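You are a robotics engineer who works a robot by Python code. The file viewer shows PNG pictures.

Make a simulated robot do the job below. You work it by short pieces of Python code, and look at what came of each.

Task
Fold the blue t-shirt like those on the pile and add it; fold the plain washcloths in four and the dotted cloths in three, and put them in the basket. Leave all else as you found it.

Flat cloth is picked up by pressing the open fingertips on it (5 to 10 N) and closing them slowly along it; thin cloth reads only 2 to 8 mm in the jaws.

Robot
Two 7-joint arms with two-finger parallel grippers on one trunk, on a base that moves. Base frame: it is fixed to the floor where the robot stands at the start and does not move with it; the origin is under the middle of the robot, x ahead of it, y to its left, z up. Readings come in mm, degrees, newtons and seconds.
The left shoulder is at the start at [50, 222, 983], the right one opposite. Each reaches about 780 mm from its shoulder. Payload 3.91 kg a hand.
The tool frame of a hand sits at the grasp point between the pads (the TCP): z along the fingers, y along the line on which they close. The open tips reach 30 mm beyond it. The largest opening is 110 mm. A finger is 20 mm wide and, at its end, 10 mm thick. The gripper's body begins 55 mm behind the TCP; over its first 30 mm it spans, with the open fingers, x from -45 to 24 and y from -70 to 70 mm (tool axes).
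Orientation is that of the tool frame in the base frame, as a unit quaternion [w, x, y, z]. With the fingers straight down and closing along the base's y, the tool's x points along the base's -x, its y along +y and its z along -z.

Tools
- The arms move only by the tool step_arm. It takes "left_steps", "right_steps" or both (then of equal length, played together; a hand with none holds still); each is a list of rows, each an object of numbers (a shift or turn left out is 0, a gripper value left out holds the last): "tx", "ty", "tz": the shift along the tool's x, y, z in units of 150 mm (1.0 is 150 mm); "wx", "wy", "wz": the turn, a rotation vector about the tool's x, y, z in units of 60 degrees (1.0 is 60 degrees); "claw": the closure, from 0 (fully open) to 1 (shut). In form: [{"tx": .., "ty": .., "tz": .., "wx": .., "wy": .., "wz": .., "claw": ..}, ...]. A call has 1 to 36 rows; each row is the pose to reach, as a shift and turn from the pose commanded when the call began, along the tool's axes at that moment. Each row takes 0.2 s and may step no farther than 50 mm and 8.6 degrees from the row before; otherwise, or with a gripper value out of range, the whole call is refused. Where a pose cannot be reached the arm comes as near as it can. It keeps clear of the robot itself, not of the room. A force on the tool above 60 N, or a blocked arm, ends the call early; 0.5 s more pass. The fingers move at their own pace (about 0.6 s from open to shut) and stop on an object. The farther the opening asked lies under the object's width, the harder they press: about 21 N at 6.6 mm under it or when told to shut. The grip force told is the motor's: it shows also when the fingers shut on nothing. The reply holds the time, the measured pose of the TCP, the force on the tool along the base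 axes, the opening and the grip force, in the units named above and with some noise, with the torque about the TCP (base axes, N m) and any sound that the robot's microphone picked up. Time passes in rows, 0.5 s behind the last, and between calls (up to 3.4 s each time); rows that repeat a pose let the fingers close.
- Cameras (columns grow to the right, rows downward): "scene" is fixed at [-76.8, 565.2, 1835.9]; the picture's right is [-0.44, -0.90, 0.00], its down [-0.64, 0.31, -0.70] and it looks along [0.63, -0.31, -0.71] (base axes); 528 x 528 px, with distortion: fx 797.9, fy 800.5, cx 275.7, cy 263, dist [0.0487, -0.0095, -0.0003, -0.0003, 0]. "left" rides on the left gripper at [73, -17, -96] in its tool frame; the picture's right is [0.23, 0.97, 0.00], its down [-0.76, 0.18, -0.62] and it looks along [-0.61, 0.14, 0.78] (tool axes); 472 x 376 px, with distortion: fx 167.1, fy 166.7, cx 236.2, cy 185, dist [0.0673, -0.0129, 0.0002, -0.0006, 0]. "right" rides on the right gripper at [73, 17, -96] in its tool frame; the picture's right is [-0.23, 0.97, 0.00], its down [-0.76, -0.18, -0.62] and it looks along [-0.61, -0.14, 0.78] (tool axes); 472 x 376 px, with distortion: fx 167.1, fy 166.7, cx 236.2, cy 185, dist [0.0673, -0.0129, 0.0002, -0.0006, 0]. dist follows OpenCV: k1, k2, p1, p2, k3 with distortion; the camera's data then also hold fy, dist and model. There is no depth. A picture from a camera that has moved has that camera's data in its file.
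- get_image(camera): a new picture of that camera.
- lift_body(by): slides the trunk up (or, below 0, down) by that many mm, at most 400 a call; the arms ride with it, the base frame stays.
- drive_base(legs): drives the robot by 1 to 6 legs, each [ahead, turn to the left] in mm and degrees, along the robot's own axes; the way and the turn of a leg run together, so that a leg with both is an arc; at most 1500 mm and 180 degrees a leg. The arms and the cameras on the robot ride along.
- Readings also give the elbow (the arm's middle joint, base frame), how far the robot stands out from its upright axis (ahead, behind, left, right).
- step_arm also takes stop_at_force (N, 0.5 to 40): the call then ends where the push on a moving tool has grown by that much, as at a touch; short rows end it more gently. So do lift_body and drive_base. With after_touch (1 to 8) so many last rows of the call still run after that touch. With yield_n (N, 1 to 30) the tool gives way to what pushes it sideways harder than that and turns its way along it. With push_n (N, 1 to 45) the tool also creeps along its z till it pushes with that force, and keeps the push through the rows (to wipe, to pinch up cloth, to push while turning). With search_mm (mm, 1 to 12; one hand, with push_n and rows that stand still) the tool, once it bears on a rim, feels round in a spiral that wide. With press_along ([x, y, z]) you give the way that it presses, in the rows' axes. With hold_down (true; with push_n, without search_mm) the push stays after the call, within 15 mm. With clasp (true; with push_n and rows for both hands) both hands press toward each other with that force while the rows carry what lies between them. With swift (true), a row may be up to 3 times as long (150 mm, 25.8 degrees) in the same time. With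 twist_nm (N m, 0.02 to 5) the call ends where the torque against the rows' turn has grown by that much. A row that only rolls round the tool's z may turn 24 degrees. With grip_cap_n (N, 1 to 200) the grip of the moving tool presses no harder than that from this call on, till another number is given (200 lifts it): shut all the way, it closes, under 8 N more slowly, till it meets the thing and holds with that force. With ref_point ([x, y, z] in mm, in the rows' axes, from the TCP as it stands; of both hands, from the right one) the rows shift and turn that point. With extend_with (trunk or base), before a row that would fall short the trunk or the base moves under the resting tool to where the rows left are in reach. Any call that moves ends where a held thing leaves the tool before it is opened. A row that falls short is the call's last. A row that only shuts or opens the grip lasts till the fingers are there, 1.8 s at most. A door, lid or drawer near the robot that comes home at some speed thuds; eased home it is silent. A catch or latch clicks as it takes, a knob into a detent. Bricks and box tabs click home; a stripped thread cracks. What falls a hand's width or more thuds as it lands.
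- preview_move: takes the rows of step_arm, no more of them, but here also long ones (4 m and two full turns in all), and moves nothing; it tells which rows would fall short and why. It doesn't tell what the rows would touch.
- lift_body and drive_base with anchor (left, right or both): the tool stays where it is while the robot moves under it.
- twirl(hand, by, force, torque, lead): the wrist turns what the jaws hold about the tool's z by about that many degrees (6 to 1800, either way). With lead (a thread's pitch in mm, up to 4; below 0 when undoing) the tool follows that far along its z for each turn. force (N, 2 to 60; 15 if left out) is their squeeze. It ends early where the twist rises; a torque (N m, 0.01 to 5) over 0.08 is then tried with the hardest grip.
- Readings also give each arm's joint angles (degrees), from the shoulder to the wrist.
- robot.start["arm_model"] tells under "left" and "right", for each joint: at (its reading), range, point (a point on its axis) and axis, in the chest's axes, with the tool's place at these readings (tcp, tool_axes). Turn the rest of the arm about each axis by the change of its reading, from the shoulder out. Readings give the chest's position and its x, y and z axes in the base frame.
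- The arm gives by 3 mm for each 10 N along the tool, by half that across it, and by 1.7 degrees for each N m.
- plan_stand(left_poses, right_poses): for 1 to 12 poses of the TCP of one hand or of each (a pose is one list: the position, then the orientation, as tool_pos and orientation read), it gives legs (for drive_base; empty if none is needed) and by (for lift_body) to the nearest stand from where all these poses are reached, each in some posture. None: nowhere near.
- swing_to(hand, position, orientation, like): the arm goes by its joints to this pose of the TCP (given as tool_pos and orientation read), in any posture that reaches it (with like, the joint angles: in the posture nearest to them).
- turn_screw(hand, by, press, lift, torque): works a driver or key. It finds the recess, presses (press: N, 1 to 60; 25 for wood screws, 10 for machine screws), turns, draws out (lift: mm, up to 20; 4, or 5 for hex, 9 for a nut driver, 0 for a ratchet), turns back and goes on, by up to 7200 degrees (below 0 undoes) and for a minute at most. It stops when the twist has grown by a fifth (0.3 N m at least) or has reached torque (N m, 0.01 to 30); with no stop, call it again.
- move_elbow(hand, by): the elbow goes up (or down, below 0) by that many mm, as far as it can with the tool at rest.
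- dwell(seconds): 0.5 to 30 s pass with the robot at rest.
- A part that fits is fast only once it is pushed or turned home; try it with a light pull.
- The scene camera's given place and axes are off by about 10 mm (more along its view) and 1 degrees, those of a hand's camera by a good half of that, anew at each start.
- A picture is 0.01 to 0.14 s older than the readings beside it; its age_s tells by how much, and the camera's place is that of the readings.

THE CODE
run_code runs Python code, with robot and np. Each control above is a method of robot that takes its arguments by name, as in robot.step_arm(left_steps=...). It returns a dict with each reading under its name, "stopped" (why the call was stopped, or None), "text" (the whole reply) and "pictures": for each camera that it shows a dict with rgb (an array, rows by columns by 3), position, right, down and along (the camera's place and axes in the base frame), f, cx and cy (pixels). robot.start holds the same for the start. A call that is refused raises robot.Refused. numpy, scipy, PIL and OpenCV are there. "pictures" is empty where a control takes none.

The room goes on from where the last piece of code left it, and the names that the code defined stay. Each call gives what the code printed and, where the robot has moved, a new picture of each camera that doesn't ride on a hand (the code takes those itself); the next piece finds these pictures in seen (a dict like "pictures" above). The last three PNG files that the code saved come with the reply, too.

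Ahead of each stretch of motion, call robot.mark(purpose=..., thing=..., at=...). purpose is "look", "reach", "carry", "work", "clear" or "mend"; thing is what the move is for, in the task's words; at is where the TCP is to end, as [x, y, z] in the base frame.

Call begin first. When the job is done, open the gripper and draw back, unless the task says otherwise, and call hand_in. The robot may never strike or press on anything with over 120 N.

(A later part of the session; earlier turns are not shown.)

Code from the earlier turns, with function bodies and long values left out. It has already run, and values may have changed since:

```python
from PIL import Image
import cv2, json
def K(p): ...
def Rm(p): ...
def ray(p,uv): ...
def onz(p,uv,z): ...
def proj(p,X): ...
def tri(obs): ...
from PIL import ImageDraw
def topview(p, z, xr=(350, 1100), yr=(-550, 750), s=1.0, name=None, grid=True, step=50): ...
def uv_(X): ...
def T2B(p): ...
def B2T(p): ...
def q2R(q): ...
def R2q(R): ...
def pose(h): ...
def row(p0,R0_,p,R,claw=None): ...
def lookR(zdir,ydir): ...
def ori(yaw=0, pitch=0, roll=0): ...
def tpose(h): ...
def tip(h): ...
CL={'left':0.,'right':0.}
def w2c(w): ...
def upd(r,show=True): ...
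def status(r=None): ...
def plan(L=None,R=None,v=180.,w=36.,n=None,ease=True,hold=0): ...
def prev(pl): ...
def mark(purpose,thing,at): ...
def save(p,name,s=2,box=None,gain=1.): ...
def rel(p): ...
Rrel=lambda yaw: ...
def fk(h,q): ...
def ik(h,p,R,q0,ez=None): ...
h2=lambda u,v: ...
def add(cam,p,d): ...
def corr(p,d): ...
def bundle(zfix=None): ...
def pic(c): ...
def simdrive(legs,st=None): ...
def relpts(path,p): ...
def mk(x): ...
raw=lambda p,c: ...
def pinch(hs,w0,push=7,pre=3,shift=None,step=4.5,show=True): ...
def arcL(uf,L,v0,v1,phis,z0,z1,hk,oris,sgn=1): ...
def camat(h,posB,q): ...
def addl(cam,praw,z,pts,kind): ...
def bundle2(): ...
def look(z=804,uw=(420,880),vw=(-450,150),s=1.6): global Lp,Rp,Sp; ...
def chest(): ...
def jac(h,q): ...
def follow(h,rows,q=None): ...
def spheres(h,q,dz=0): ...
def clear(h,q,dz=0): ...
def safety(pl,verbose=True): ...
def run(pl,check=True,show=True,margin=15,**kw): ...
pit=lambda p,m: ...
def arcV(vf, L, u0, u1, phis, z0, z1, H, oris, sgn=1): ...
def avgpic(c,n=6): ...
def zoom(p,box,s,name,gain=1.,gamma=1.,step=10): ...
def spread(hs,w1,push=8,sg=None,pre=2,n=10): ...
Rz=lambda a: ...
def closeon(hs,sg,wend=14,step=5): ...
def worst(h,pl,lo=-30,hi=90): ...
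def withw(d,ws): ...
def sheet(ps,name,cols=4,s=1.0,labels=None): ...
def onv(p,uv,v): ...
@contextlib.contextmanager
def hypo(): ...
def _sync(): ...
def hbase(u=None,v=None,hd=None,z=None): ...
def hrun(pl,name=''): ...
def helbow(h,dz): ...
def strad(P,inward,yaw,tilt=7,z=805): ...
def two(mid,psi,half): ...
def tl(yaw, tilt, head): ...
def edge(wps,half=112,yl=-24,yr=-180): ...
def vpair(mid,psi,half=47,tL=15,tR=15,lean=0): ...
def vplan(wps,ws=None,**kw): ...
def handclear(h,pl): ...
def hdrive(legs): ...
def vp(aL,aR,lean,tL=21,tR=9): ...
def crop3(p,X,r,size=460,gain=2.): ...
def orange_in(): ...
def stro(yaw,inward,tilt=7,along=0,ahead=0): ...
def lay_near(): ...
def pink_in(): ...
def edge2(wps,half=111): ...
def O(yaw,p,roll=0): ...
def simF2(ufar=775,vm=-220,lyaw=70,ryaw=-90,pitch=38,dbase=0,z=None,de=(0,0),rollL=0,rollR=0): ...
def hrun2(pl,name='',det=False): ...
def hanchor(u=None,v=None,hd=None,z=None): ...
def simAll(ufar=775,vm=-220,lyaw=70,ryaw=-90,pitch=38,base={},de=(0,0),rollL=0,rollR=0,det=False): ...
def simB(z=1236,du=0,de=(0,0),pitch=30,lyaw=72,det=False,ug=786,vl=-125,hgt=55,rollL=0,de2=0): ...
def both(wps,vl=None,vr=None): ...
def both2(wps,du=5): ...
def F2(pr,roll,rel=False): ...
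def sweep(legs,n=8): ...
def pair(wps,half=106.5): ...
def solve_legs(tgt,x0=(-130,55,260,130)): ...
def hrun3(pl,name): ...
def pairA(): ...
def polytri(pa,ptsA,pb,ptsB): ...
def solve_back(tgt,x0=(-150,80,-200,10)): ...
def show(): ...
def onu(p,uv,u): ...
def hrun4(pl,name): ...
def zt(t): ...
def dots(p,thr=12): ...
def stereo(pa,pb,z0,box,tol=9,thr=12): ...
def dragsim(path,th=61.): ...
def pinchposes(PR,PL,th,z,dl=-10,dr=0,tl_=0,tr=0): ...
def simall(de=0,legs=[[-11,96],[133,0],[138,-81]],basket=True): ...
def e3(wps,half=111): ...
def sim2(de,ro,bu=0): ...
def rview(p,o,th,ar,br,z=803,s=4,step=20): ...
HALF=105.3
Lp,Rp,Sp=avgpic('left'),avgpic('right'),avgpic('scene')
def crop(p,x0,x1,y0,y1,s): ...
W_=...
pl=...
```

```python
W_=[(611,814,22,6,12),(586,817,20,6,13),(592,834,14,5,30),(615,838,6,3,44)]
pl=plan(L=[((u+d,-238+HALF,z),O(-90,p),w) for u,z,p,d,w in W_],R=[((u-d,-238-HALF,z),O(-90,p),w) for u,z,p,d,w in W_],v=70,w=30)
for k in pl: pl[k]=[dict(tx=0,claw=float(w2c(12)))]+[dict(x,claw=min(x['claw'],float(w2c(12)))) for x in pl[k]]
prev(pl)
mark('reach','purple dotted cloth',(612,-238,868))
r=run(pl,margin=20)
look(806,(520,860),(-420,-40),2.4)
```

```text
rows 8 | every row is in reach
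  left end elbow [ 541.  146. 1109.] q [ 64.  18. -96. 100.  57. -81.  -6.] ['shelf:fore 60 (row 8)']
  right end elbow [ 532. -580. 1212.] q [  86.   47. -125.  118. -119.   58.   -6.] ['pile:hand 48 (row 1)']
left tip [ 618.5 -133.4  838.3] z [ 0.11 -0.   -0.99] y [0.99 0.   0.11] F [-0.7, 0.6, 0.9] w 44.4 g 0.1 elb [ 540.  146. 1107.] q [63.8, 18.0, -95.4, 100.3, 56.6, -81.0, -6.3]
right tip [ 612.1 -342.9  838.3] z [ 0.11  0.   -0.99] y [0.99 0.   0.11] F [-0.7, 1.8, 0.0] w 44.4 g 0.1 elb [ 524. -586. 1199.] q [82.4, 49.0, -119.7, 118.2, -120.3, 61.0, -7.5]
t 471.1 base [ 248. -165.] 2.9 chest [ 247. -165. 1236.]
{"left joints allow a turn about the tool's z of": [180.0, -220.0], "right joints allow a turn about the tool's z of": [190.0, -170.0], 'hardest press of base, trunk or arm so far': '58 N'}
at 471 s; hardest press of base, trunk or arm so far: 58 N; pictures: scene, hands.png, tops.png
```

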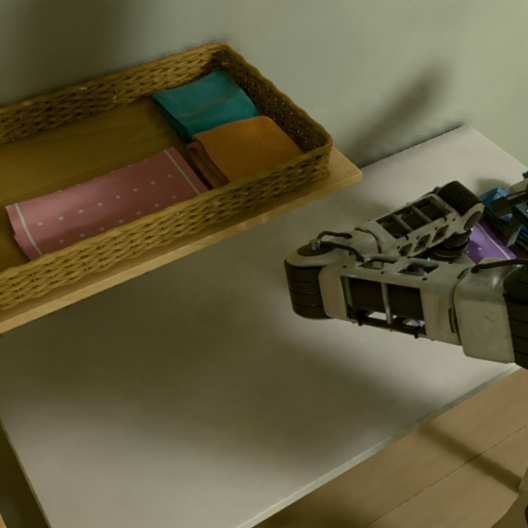

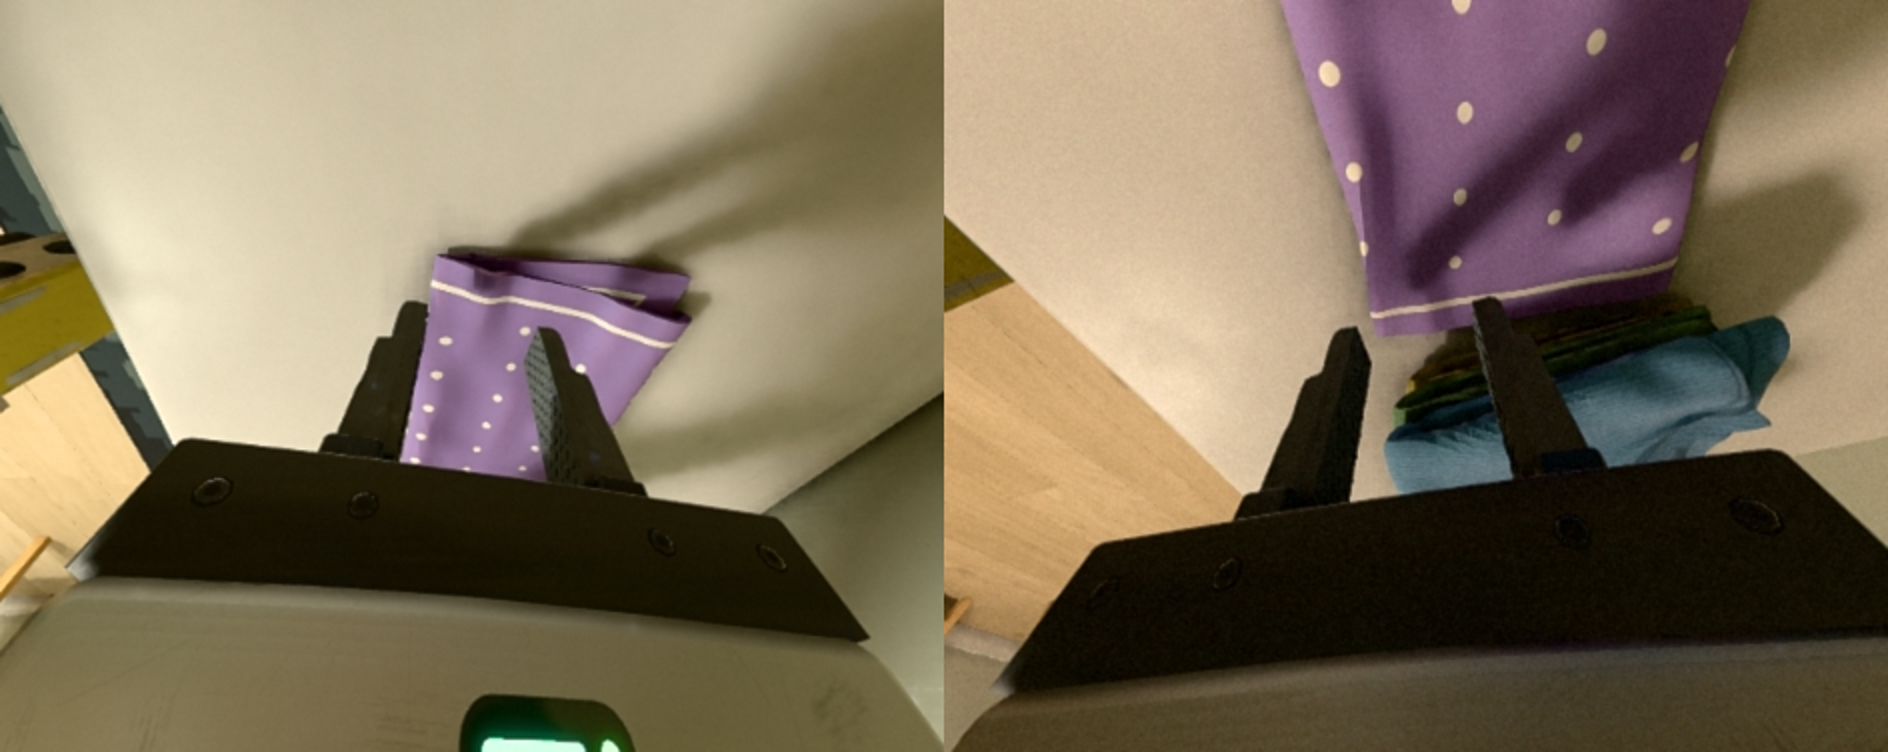

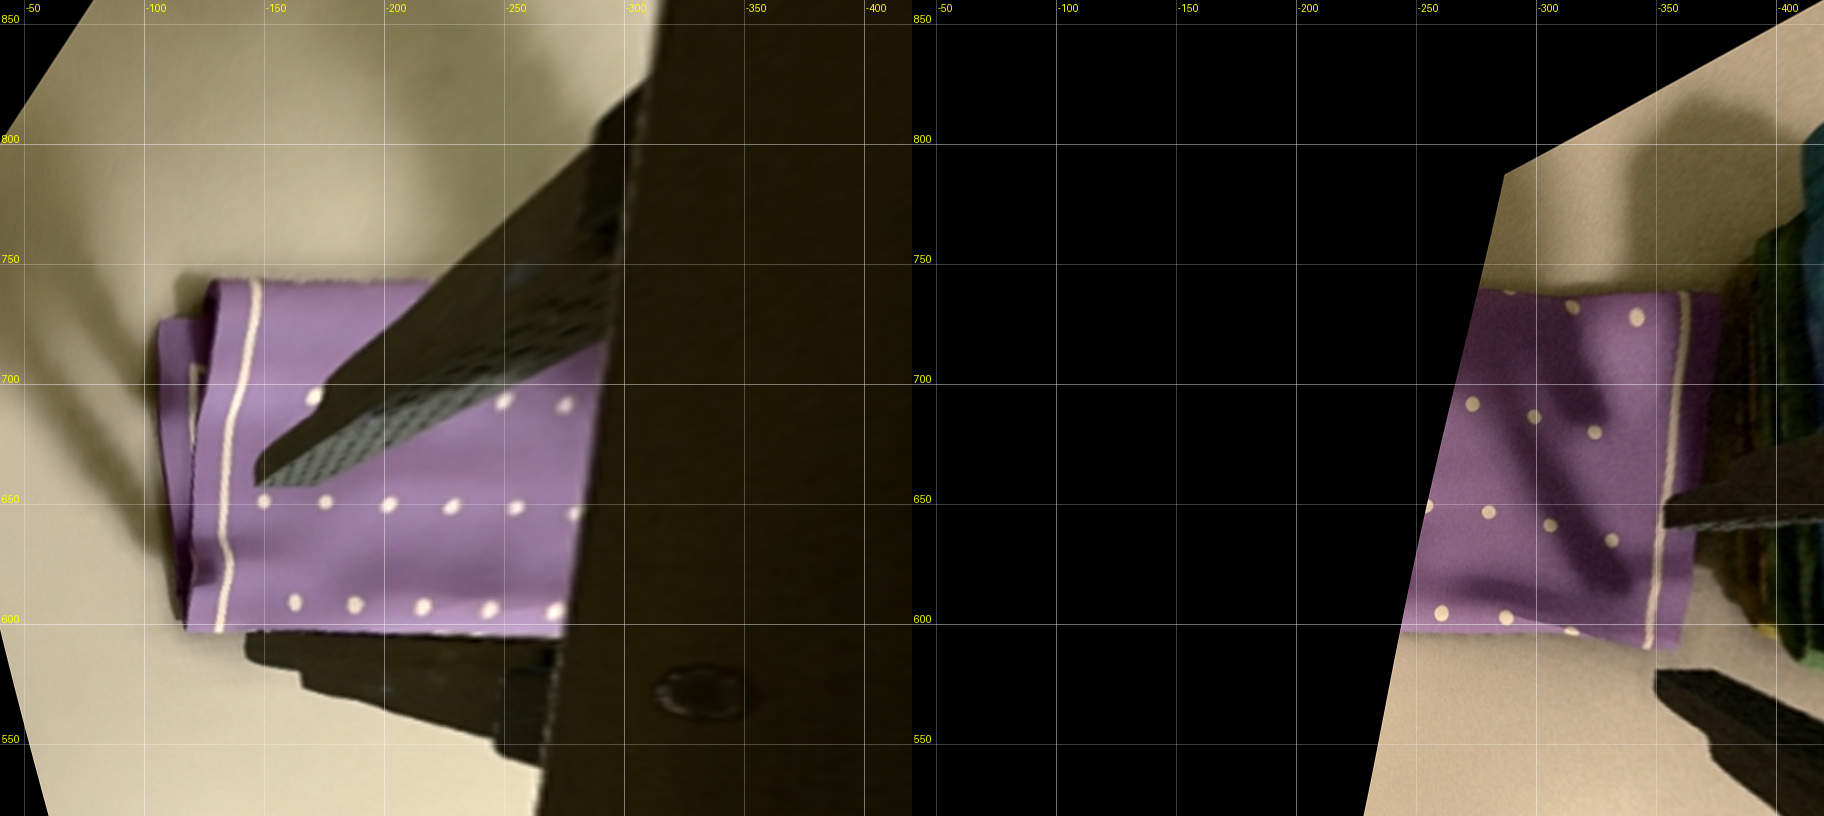

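```python
pl=plan(L=[((615.5,-134,804.5),O(-90,5),None)],R=[((610,-344,804.5),O(-90,5),None)],v=70)
mark('reach','purple dotted cloth',(610,-239,834))
r=run(pl,margin=20,show=False)
def pinch2(hs,w0,push=6,ws=(38,32,26,20,14,9)):
    pl={h+'_steps':[dict(tx=0,claw=CL[h])]*2+[dict(tx=0,claw=float(w2c(x))) for x in ws]+[dict(tx=0,claw=1.)]*2 for h in hs}
    r=robot.step_arm(**pl,push_n=push)
    for h in hs: CL[h]=1.
    return upd(r)
r=pinch2(['left','right'],44,6,ws=(39.5,35,30.5,26,21.5,17,12.5,8))
look(806,(520,860),(-420,-40),2.4)
Image.fromarray(np.hstack([crop(Lp,190,350,100,220,6),crop(Rp,170,330,100,220,6)])).save('zoom.png')
```

```text
left end elbow [ 535.  139. 1092.] q [ 61.  17. -97.  96.  55. -77.  -8.] ['shelf:fore 62 (row 1)']
  right end elbow [ 528. -578. 1182.] q [  78.   47. -121.  113. -122.   58.   -7.] ['pile:hand 34 (row 4)']
left tip [ 615.8 -134.4  802.7] z [ 0.08 -0.   -1.  ] y [ 1.   -0.    0.08] F [1.1, 1.1, 5.3] w 3.7 g 7.4 elb [ 534.  138. 1090.] q [60.4, 16.7, -97.0, 94.9, 54.9, -77.4, -8.8]
right tip [ 611.4 -343.4  803.3] z [ 0.09 -0.   -1.  ] y [ 1.   -0.    0.09] F [-0.2, 1.4, 7.7] w 7.2 g 15.1 elb [ 529. -576. 1179.] q [77.5, 46.2, -120.1, 112.6, -122.1, 58.2, -7.8]
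t 480.2 base [ 248. -165.] 2.9 chest [ 246. -164. 1236.]
{"left joints allow a turn about the tool's z of": [180.0, -220.0], "right joints allow a turn about the tool's z of": [230.0, -180.0], 'hardest press of base, trunk or arm so far': '58 N'}
at 480 s; hardest press of base, trunk or arm so far: 58 N; pictures: scene, hands.png, tops.png, zoom.png
```

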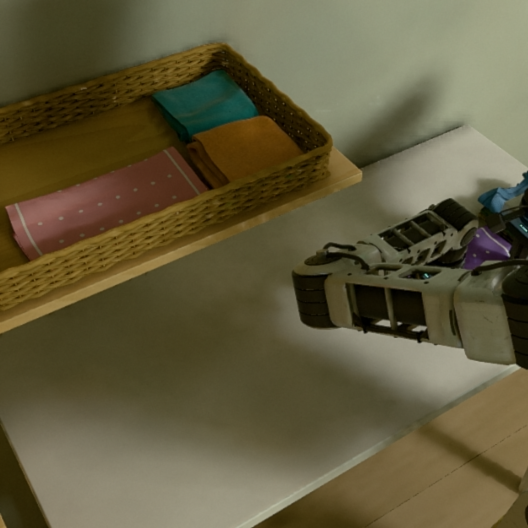

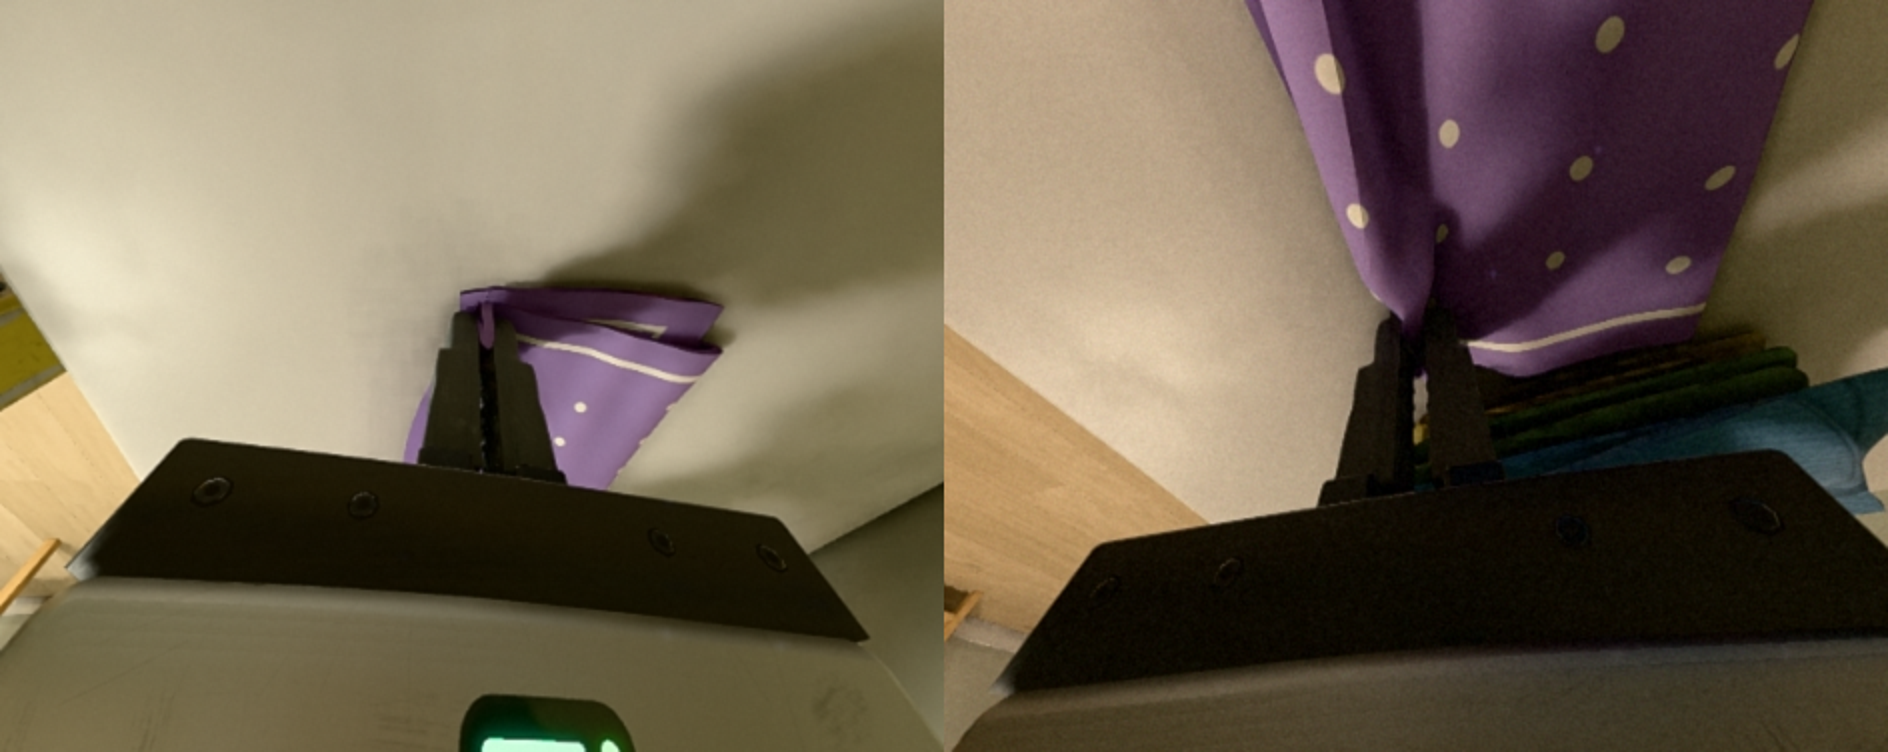

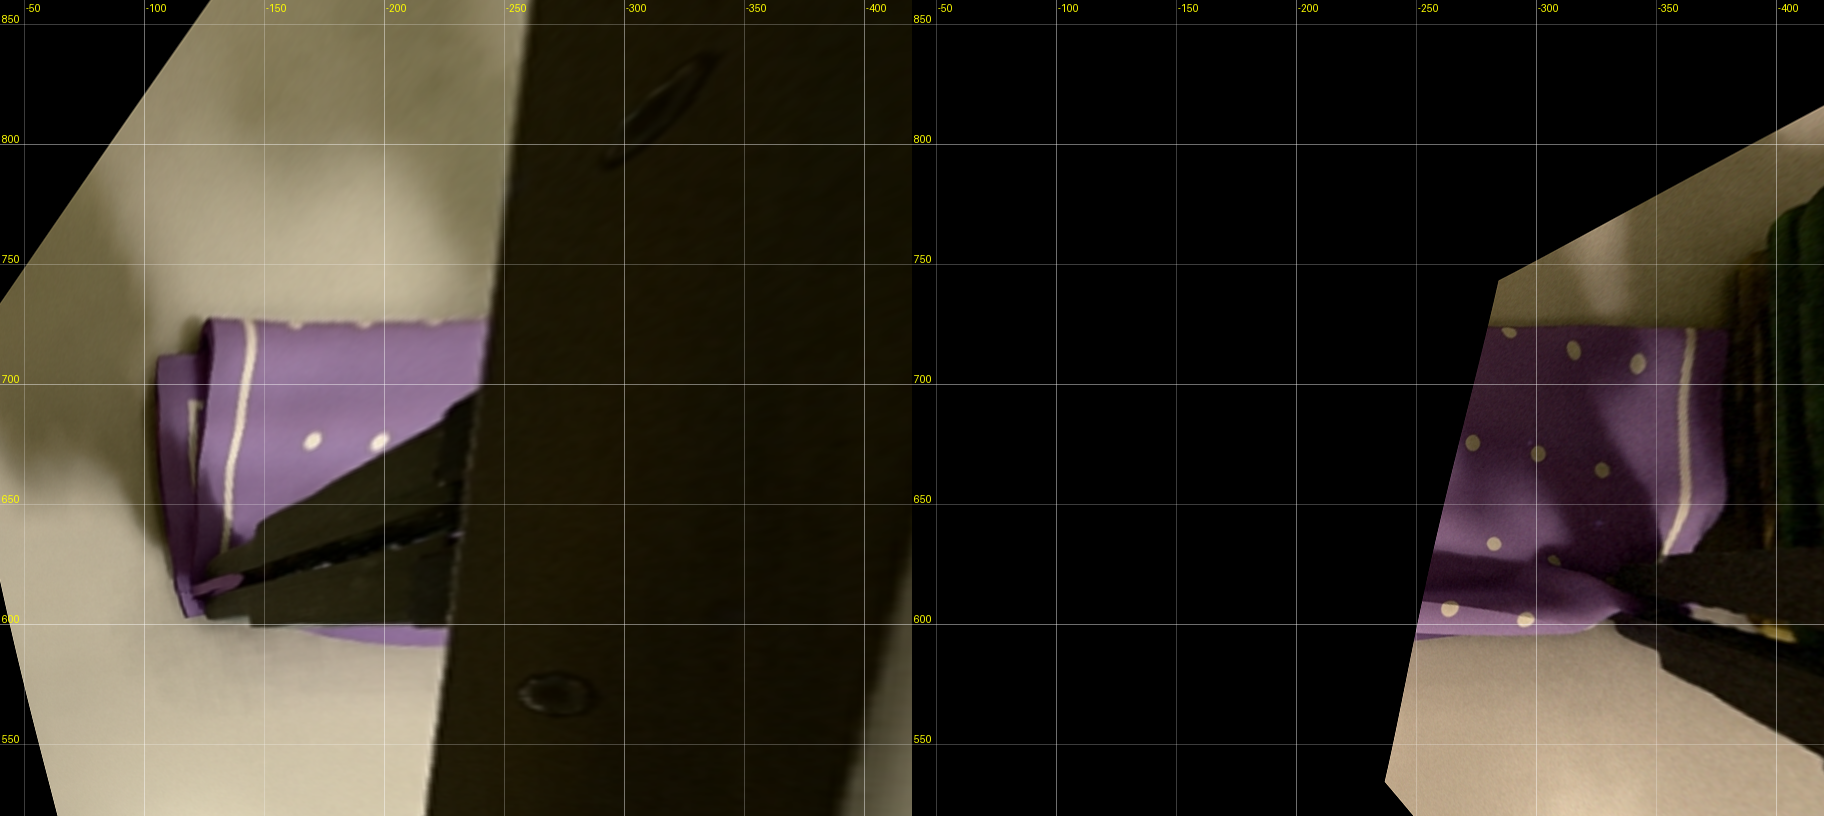

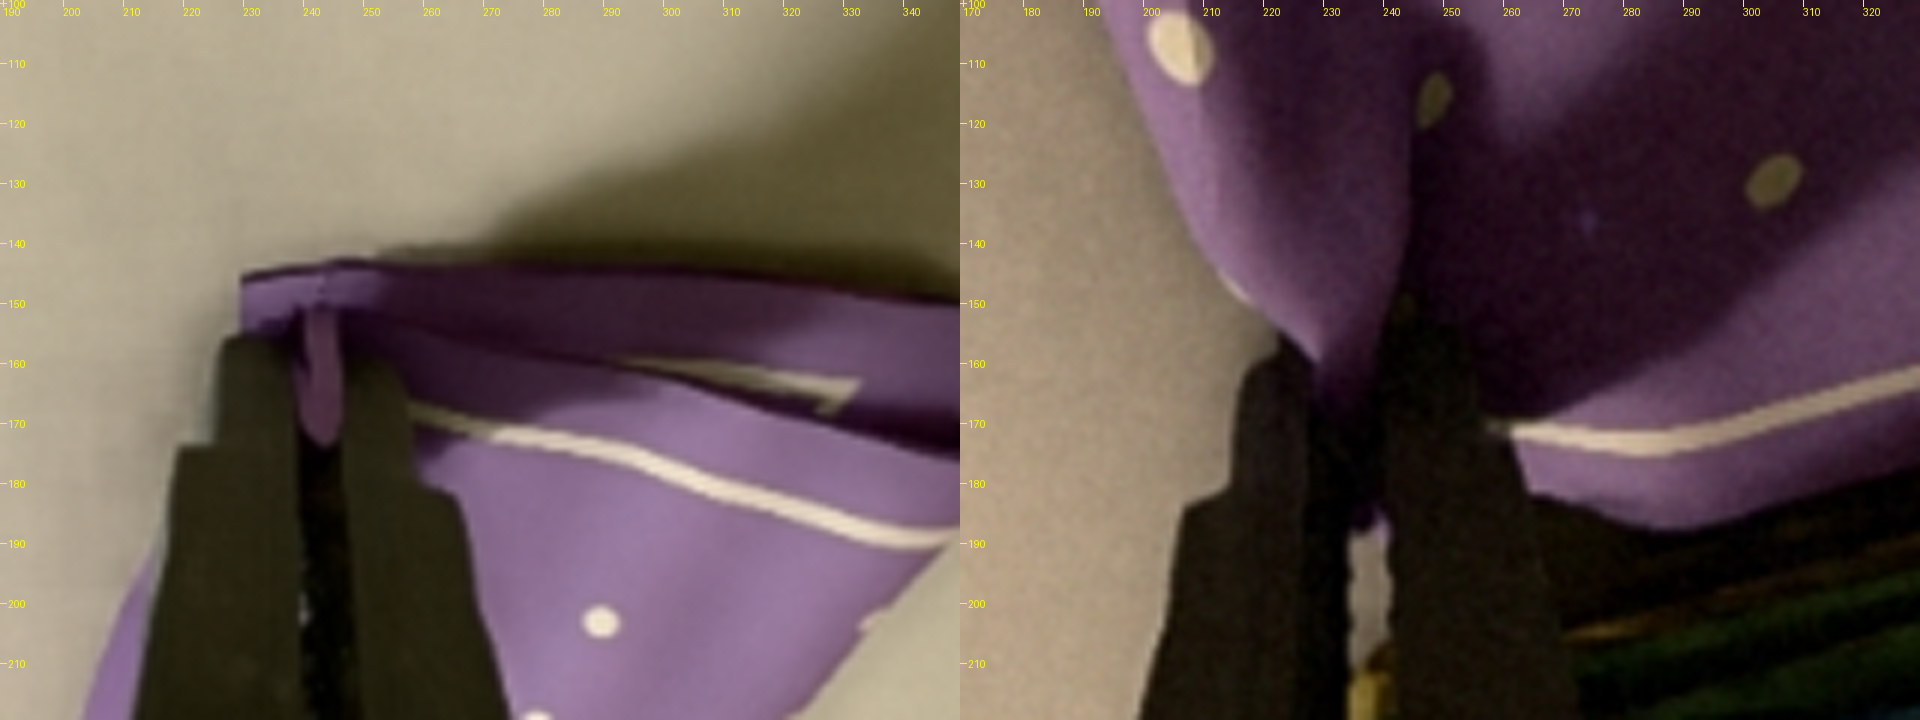

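```python
tL,tR=tip('left'),tip('right')
pl=plan(L=[(tL+[3,0,40],O(-90,7),None),(tL+[10,4,150],O(-90,14,-3),None)],R=[(tR+[3,0,40],O(-90,7),None),(tR+[14,3,150],O(-90,14),None)],v=100)
prev(pl); print(worst('left',pl,hi=50))
mark('carry','purple dotted cloth',(618,-235,982))
r=run(pl,margin=20)
look(None)
Image.fromarray(np.hstack([crop(Lp,150,330,40,240,5),crop(Rp,140,320,40,240,5)])).save('zoom.png')
Image.fromarray(crop(Sp,380,528,170,340,6)).save('scene.png')
```

```text
rows 9 | every row is in reach
[47, 48, 50, 53, 54, 53, 56, 55, 57]
  left end elbow [ 551.  168. 1156.] q [ 73.  22. -88. 116.  60. -90.  -0.] ['shelf:elbow 59 (row 7)', 'basketfront:elbow 67 (row 9)']
  right end elbow [ 504. -608. 1248.] q [  96.   55. -113.  131. -114.   72.   -6.] ['pile:hand 39 (row 1)']
left tip [ 625.1 -130.1  949.8] z [ 0.24 -0.05 -0.97] y [0.97 0.01 0.24] F [1.1, -0.7, -0.6] w 3.5 g 6.6 elb [ 551.  169. 1153.] q [72.7, 22.5, -87.5, 115.6, 60.1, -89.9, -0.7]
right tip [ 625.1 -341.   951.4] z [ 0.24  0.   -0.97] y [ 0.97 -0.    0.24] F [-0.2, 2.8, -0.1] w 5.1 g 20.8 elb [ 503. -610. 1245.] q [95.1, 55.7, -112.3, 131.5, -114.3, 72.4, -6.4]
t 482.3 base [ 248. -165.] 2.9 chest [ 247. -165. 1236.]
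{"left joints allow a turn about the tool's z of": [180.0, -190.0], "right joints allow a turn about the tool's z of": [180.0, -170.0], 'hardest press of base, trunk or arm so far': '58 N'}
at 482 s; hardest press of base, trunk or arm so far: 58 N; pictures: scene, hands.png, zoom.png, scene.png
```

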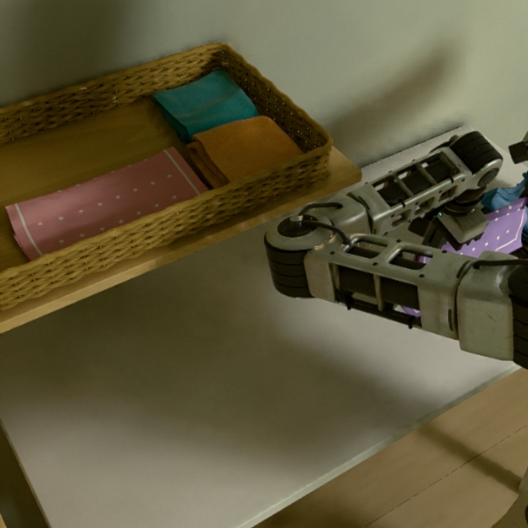

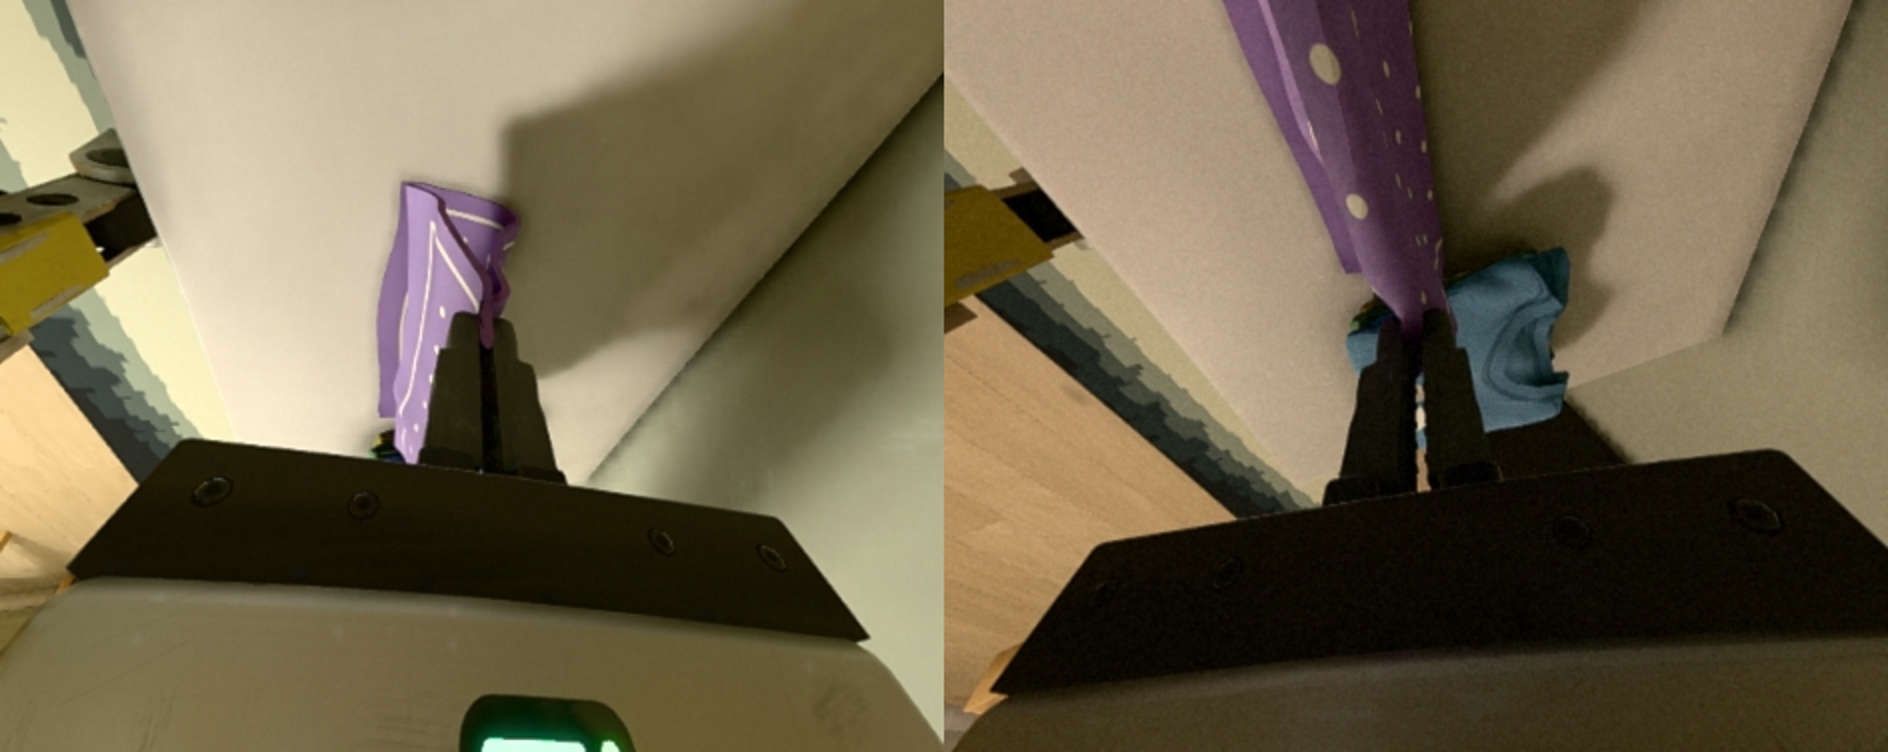

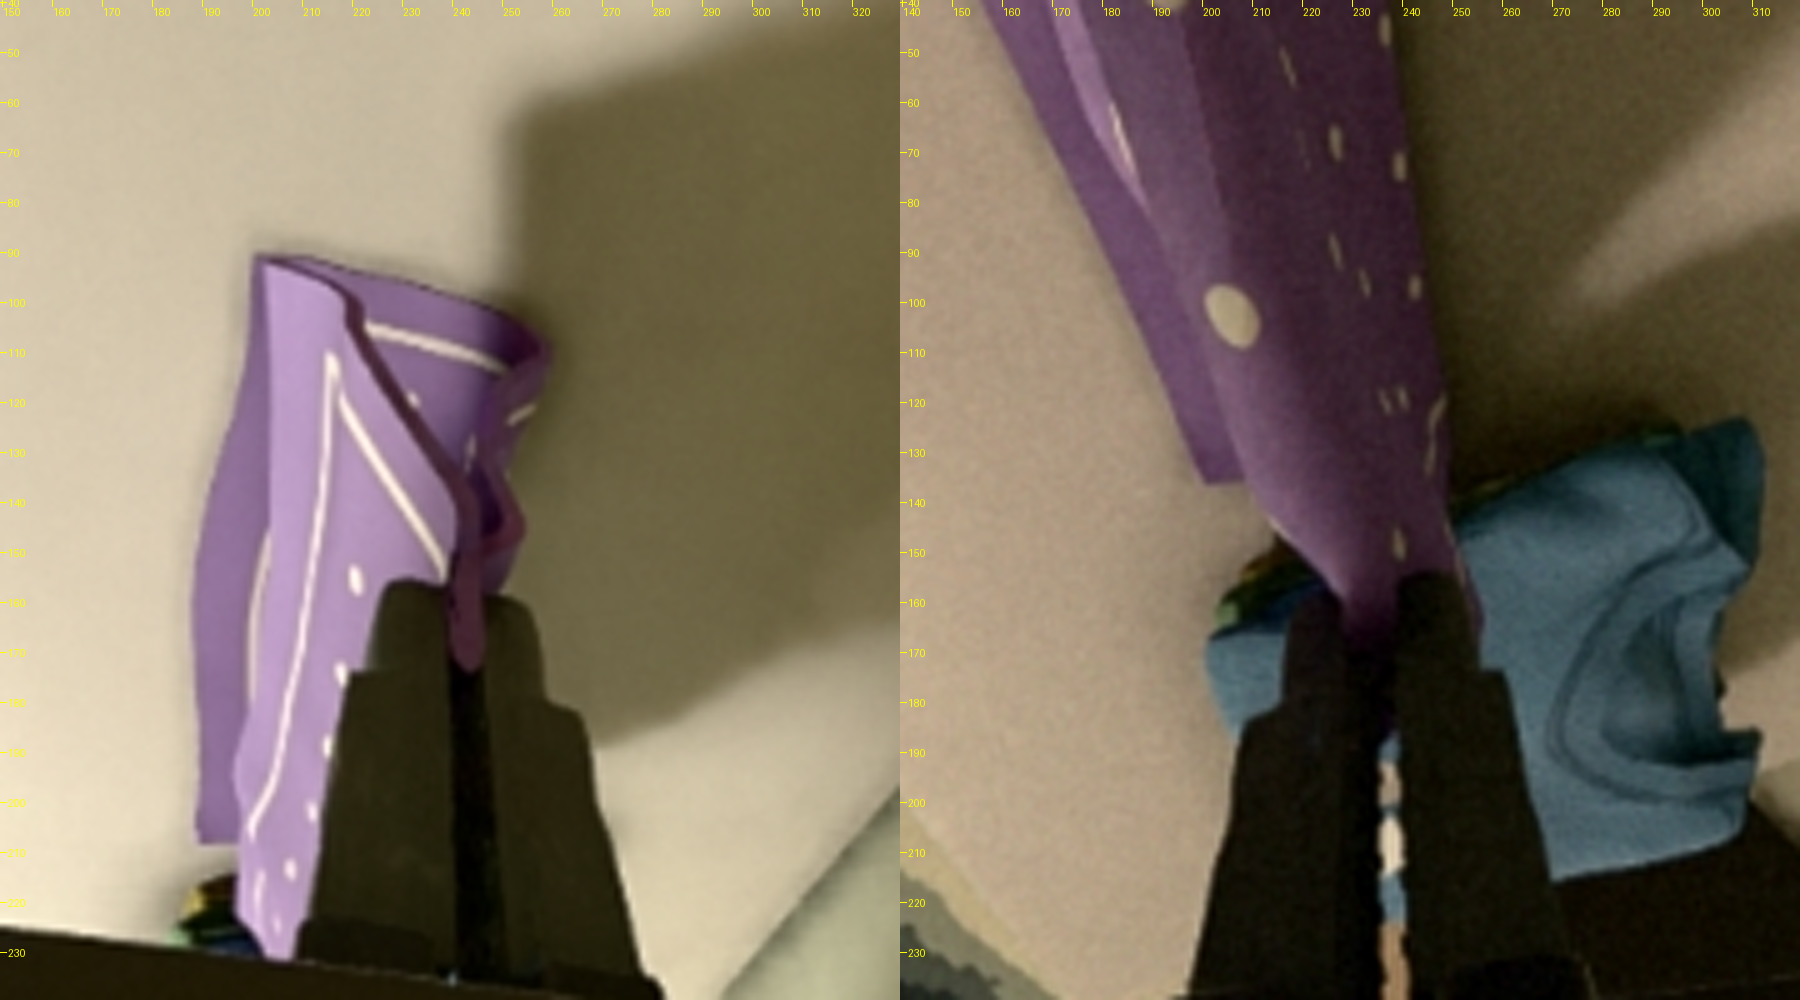

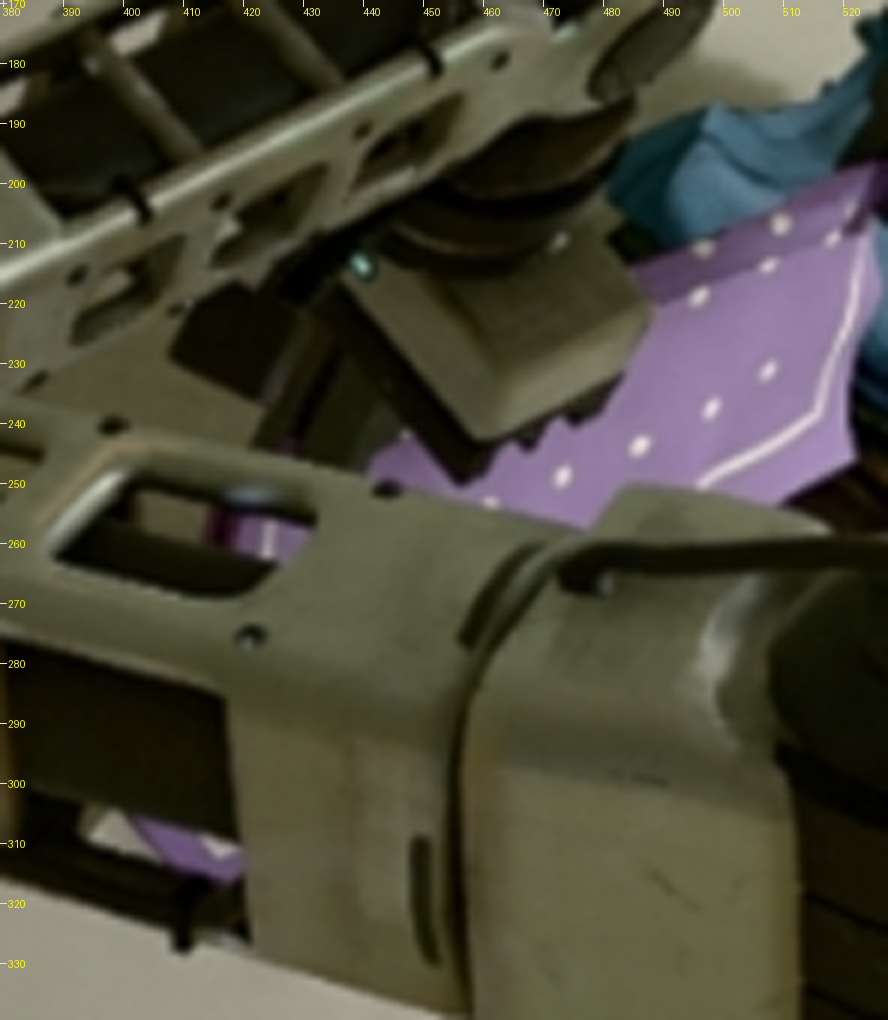

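```python
print(tip('left'),tip('right'))
HALF=105.3
def e4(wps,half=None,dzr=0):
    """(u,v,z,pitch[,left roll[,opening]])"""
    half=half or HALF
    g=lambda w,i,d=None:(w[i] if len(w)>i else d)
    return dict(L=[((w[0],w[1]+half,w[2]),O(-90,w[3],-g(w,4,0)),g(w,5)) for w in wps],R=[((w[0],w[1]-half,w[2]+dzr),O(-90,w[3]),g(w,5)) for w in wps])
legs=solve_legs(np.array([295,82,16.5]),x0=(-11,96,133,138)); print(legs)
with hypo():
    hrun4(plan(**e4([(605,-225,1100,20,6),(570,-215,1240,22,6)])),'up')
    sweep(legs)
    print(tip('left'),tip('right'),[tpose(h)[1].apply([0,0,1]).round(2) for h in('left','right')])
    m=(tip('left')+tip('right'))/2
    hrun4(plan(**e3([((m[0]+15,m[1]+70,1380),100,40),((700,290,1450),93,55),((800,320,1420),90,55)],HALF)),'over')
    hrun4(plan(**e4([(830,320,1385,55),(872,320,1362,55),(925,320,1320,55),(963,320,1260,55)])),'layC')
    pl=plan(**e4([(963,320,1242,55),(945,320,1208,50),(908,320,1176,42),(868,320,1148,32),(842,320,1140,25)])); handclear('left',pl); handclear('right',pl)
    hrun4(pl,'roll')
```

```text
[ 625.14911597 -130.10708104  949.78682506] [ 625.1469428  -341.03999876  951.37142196]
[[-19.0, 93.0], [149.5, 0.0], [144.7, -79.4]]
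up {'left': (0, 1, 6), 'right': (0, 4, 4)} {'left': {'shelf': 60, 'basketfront': 61}, 'right': {}} [array([ 555.,  161., 1315.]), array([ 463., -599., 1373.])] [array([ 104.,   20.,  -56.,  121.,   98., -114.,   10.]), array([133.,  52., -83., 130., -65., 100.,  -6.])]
  path [(np.float64(247.0), np.float64(-165.0), np.float64(3.0)), (np.float64(241.0), np.float64(-167.0), np.float64(35.0)), (np.float64(236.0), np.float64(-173.0), np.float64(73.0)), (np.float64(234.0), np.float64(-163.0), np.float64(96.0)), (np.float64(228.0), np.float64(-103.0), np.float64(96.0)), (np.float64(223.0), np.float64(-51.0), np.float64(96.0)), (np.float64(223.0), np.float64(7.0), np.float64(76.0)), (np.float64(247.0), np.float64(51.0), np.float64(48.0)), (np.float64(295.0), np.float64(82.0), np.float64(16.0))] end [295.  82.  16.]
   {'shelf': (97, 'right', 'tip'), 'basketfront': (37, 'right', 'tip'), 'bed': (50, 'left', 'elbow'), 'bfront': (44, 'right', 'tip'), 'bright': (44, 'right', 'tip')}
[ 595.50746908  211.01215384 1239.89783199] [ 645.63307251    6.40958834 1240.44095214] [array([ 0.39, -0.01, -0.92]), array([ 0.36,  0.09, -0.93])]
over {'left': (0, 1, 6), 'right': (0, 4, 6)} {'left': {'bed': 12}, 'right': {}} [array([ 458.,  529., 1331.]), array([ 592.,  -60., 1462.])] [array([109.,  36., -55.,  80.,  72., -89., -65.]), array([140.,   4., -95.,  70., -97.,  96., -13.])]
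layC {'left': (0, 26, 6), 'right': (0, 20, 6)} {'left': {'wall': 63, 'bed': 27}, 'right': {'wall': 63}} [array([ 525.,  476., 1266.]), array([ 663.,  -48., 1371.])] [array([ 94.,  21., -63.,  55.,  62., -62., -74.]), array([ 118.,    5., -108.,   61., -111.,   73.,  -13.])]
   left hand to basket {'front': (47, 7), 'far': (46, 2), 'left': (44, 5)}
   right hand to basket {'front': (47, 7), 'far': (46, 2)}
roll {'left': (0, 26, 6), 'right': (0, 28, 2)} {'left': {'shelf': 68, 'basketfront': 31, 'wall': 63, 'bed': 41}, 'right': {'shelf': 68, 'basketfront': 31, 'wall': 63}} [array([ 495.,  516., 1237.]), array([ 681.,  -66., 1341.])] [array([ 88.,  31., -66.,  73.,  72., -88., -68.]), array([ 111.,    9., -101.,   75.,  -92.,   84.,   -8.])]
at 482 s; hardest press of base, trunk or arm so far: 58 N; pictures: none, as the robot has not moved
```

```python
def simb(tgt,over):
  legs=solve_legs(np.array(tgt),x0=(-11,96,133,138)); print('---',tgt,legs)
  with hypo():
    hrun2(plan(**e4([(605,-225,1100,20,6),(570,-215,1240,22,6)])))
    sweep(legs)
    m=(tip('left')+tip('right'))/2; print(m.round())
    hrun4(plan(**e3([((m[0]+10,m[1]+over[0],1390),99,42)]+over[1],HALF)),'over')
    hrun4(plan(**e4([(830,320,1385,55),(872,320,1362,55),(925,320,1320,55),(963,320,1260,55)])),'layC')
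    hrun4(plan(**e4([(963,320,1242,55),(945,320,1208,50),(908,320,1176,42),(868,320,1148,32),(842,320,1140,22)])),'roll')
    hrun4(plan(**e4([(865,320,1134,5)])),'regrip')
  return legs
ov=[((720,250,1452),93,55),((800,318,1425),90,55)]
simb([300,50,15],(50,ov)); simb([305,30,20],(50,ov)); simb([300,50,22],(40,ov))
```

```text
--- [300, 50, 15] [[-19.6, 95.9], [106.8, 0.0], [160.3, -83.8]]
  path [(np.float64(247.0), np.float64(-165.0), np.float64(3.0)), (np.float64(241.0), np.float64(-167.0), np.float64(36.0)), (np.float64(236.0), np.float64(-173.0), np.float64(75.0)), (np.float64(234.0), np.float64(-168.0), np.float64(99.0)), (np.float64(228.0), np.float64(-125.0), np.float64(99.0)), (np.float64(222.0), np.float64(-89.0), np.float64(99.0)), (np.float64(221.0), np.float64(-33.0), np.float64(78.0)), (np.float64(246.0), np.float64(17.0), np.float64(49.0)), (np.float64(300.0), np.float64(50.0), np.float64(15.0))] end [300.  50.  15.]
   {'shelf': (97, 'right', 'tip'), 'basketfront': (42, 'right', 'tip'), 'bed': (84, 'left', 'elbow'), 'bfront': (48, 'right', 'tip'), 'bright': (48, 'right', 'tip')}
[ 626.   68. 1240.]
over {'left': (0, 1, 6), 'right': (0, 3, 6)} {'left': {'bed': 47}, 'right': {}} [array([ 454.,  509., 1330.]), array([ 582.,  -58., 1458.])] [array([111.,  41., -55.,  79.,  74., -89., -69.]), array([139.,  -5., -94.,  60., -98.,  95., -16.])]
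layC {'left': (0, 27, 6), 'right': (0, 18, 2)} {'left': {'wall': 63, 'bed': 46}, 'right': {'wall': 63}} [array([ 524.,  462., 1264.]), array([ 653.,  -42., 1361.])] [array([ 94.,  27., -62.,  56.,  64., -62., -78.]), array([ 116.,   -4., -107.,   50., -110.,   73.,  -16.])]
roll {'left': (0, 24, 6), 'right': (0, 19, 2)} {'left': {'shelf': 69, 'basketfront': 37, 'wall': 63, 'bed': 59}, 'right': {'shelf': 69, 'basketfront': 37, 'wall': 63}} [array([ 497.,  492., 1243.]), array([ 673.,  -60., 1331.])] [array([ 90.,  35., -67.,  70.,  75., -90., -73.]), array([109.,   0., -99.,  63., -90.,  86., -13.])]
regrip {'left': (0, 11, 4), 'right': (0, 7, 2)} {'left': {'basketfront': 45, 'wall': 58}, 'right': {'basketfront': 45, 'wall': 58}} [array([ 570.,  367., 1291.]), array([ 645.,   14., 1301.])] [array([ 99.,   6., -73.,  14.,  75., -98., -98.]), array([104., -15., -95.,  18., -81.,  96., -42.])]
--- [305, 30, 20] [[-91.4, 80.5], [123.9, 0.0], [173.1, -63.4]]
  path [(np.float64(247.0), np.float64(-165.0), np.float64(3.0)), (np.float64(217.0), np.float64(-174.0), np.float64(31.0)), (np.float64(192.0), np.float64(-200.0), np.float64(63.0)), (np.float64(187.0), np.float64(-210.0), np.float64(83.0)), (np.float64(193.0), np.float64(-161.0), np.float64(83.0)), (np.float64(198.0), np.float64(-118.0), np.float64(83.0)), (np.float64(211.0), np.float64(-57.0), np.float64(68.0)), (np.float64(244.0), np.float64(-7.0), np.float64(45.0)), (np.float64(302.0), np.float64(30.0), np.float64(20.0))] end [302.  30.  20.]
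   {'shelf': (95, 'right', 'tip'), 'basketfront': (41, 'right', 'tip'), 'bed': (107, 'left', 'elbow'), 'bfront': (47, 'right', 'tip'), 'bright': (48, 'right', 'tip')}
[ 625.   76. 1240.]
over {'left': (0, 1, 6), 'right': (0, 1, 6)} {'left': {'bed': 69}, 'right': {}} [array([ 443.,  482., 1331.]), array([ 595.,  -60., 1459.])] [array([109.,  34., -53.,  72.,  73., -87., -74.]), array([139.,  -3., -97.,  60., -97.,  97., -14.])]
layC {'left': (0, 28, 6), 'right': (0, 18, 6)} {'left': {'wall': 63}, 'right': {'wall': 63}} [array([ 518.,  422., 1270.]), array([ 669.,  -50., 1366.])] [array([ 95.,  17., -59.,  44.,  66., -60., -87.]), array([ 117.,   -1., -109.,   54., -110.,   75.,  -13.])]
roll {'left': (0, 25, 6), 'right': (0, 22, 2)} {'left': {'shelf': 69, 'basketfront': 37, 'wall': 63}, 'right': {'shelf': 69, 'basketfront': 37, 'wall': 63}} [array([ 491.,  459., 1243.]), array([ 689.,  -65., 1335.])] [array([ 90.,  26., -65.,  60.,  73., -90., -79.]), array([ 110.,    4., -101.,   65.,  -90.,   86.,  -10.])]
regrip {'left': (10, 14, 4), 'right': (0, 15, 2)} {'left': {'basketfront': 45}, 'right': {'basketfront': 45, 'wall': 58}} [array([ 549.,  358., 1287.]), array([ 673.,  -12., 1307.])] [array([ 98.,   4., -69.,  16.,  72., -95., -99.]), array([104.,  -7., -97.,  29., -80.,  96., -34.])]
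--- [300, 50, 22] [[-73.1, 87.2], [120.9, 0.0], [181.5, -68.1]]
  path [(np.float64(247.0), np.float64(-165.0), np.float64(3.0)), (np.float64(223.0), np.float64(-173.0), np.float64(33.0)), (np.float64(205.0), np.float64(-195.0), np.float64(68.0)), (np.float64(201.0), np.float64(-201.0), np.float64(90.0)), (np.float64(201.0), np.float64(-152.0), np.float64(90.0)), (np.float64(201.0), np.float64(-110.0), np.float64(90.0)), (np.float64(208.0), np.float64(-47.0), np.float64(73.0)), (np.float64(238.0), np.float64(8.0), np.float64(49.0)), (np.float64(297.0), np.float64(50.0), np.float64(22.0))] end [297.  50.  22.]
   {'shelf': (95, 'right', 'tip'), 'basketfront': (33, 'right', 'tip'), 'bed': (85, 'left', 'elbow'), 'bfront': (40, 'right', 'tip'), 'bright': (40, 'right', 'tip')}
[ 618.  108. 1240.]
over {'left': (0, 1, 6), 'right': (0, 1, 6)} {'left': {'bed': 62}, 'right': {}} [array([ 441.,  491., 1335.]), array([ 602.,  -63., 1466.])] [array([109.,  29., -53.,  71.,  72., -87., -73.]), array([141.,   3., -99.,  68., -96.,  97., -12.])]
layC {'left': (0, 29, 6), 'right': (0, 18, 6)} {'left': {'wall': 63, 'bed': 65}, 'right': {'wall': 63}} [array([ 516.,  422., 1275.]), array([ 677.,  -54., 1376.])] [array([ 96.,  11., -59.,  40.,  65., -59., -86.]), array([ 119.,    7., -111.,   62., -110.,   75.,  -11.])]
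roll {'left': (0, 25, 6), 'right': (0, 29, 6)} {'left': {'shelf': 69, 'basketfront': 37, 'wall': 63}, 'right': {'shelf': 69, 'basketfront': 37, 'wall': 63}} [array([ 491.,  463., 1245.]), array([ 696.,  -67., 1343.])] [array([ 90.,  21., -65.,  58.,  71., -89., -79.]), array([ 112.,   11., -103.,   72.,  -89.,   85.,   -8.])]
regrip {'left': (14, 16, 4), 'right': (0, 21, 6)} {'left': {'basketfront': 45}, 'right': {'basketfront': 45, 'wall': 58}} [array([ 537.,  372., 1287.]), array([ 692.,  -27., 1316.])] [array([ 99.,   1., -75.,  18.,  78., -93., -95.]), array([106.,   3., -99.,  43., -78.,  94., -29.])]
at 482 s; hardest press of base, trunk or arm so far: 58 N; pictures: none, as the robot has not moved
```

```python
pl=plan(**e4([(605,-225,1100,20,6),(570,-215,1240,22,6)]),v=170)
prev(pl); print(worst('left',pl,hi=60))
mark('carry','purple dotted cloth',(559,-215,1268))
r=run(pl,margin=20)
Lp,Rp,Sp=avgpic('left'),avgpic('right'),avgpic('scene')
Image.fromarray(np.hstack([crop(Lp,150,330,20,240,5),crop(Rp,120,300,20,240,5)])).save('zoom.png')
Image.fromarray(crop(Sp,378,528,110,330,5)).save('scene.png')
```

```text
rows 10 | every row is in reach
[57, 60, 61, 60, 62, 68, 79, 92, 107, 115]
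  left end elbow [ 555.  161. 1315.] q [ 104.   20.  -56.  121.   98. -114.   10.] ['shelf:elbow 60 (row 1)', 'basketfront:elbow 61 (row 4)']
  right end elbow [ 463. -599. 1373.] q [133.  52. -83. 130. -65. 100.  -6.] []
left tip [ 567.6 -110.3 1239.7] z [ 0.38 -0.1  -0.92] y [0.93 0.04 0.37] F [0.5, -1.7, -2.2] w 3.5 g 6.9 elb [ 520.  188. 1369.] q [117.5, 26.6, -70.0, 121.1, 105.5, -99.6, 7.1]
right tip [ 569.4 -319.8 1239.4] z [ 0.37  0.   -0.93] y [0.93 0.   0.37] F [-0.2, 2.4, -0.1] w 5.1 g 20.5 elb [ 463. -599. 1373.] q [133.0, 52.1, -83.8, 130.5, -65.1, 99.5, -6.4]
t 486.9 base [ 248. -165.] 2.9 chest [ 247. -165. 1236.]
{"left joints allow a turn about the tool's z of": [180.0, -170.0], "right joints allow a turn about the tool's z of": [190.0, -170.0], 'hardest press of base, trunk or arm so far': '58 N'}
at 487 s; hardest press of base, trunk or arm so far: 58 N; pictures: scene, zoom.png, scene.png
```

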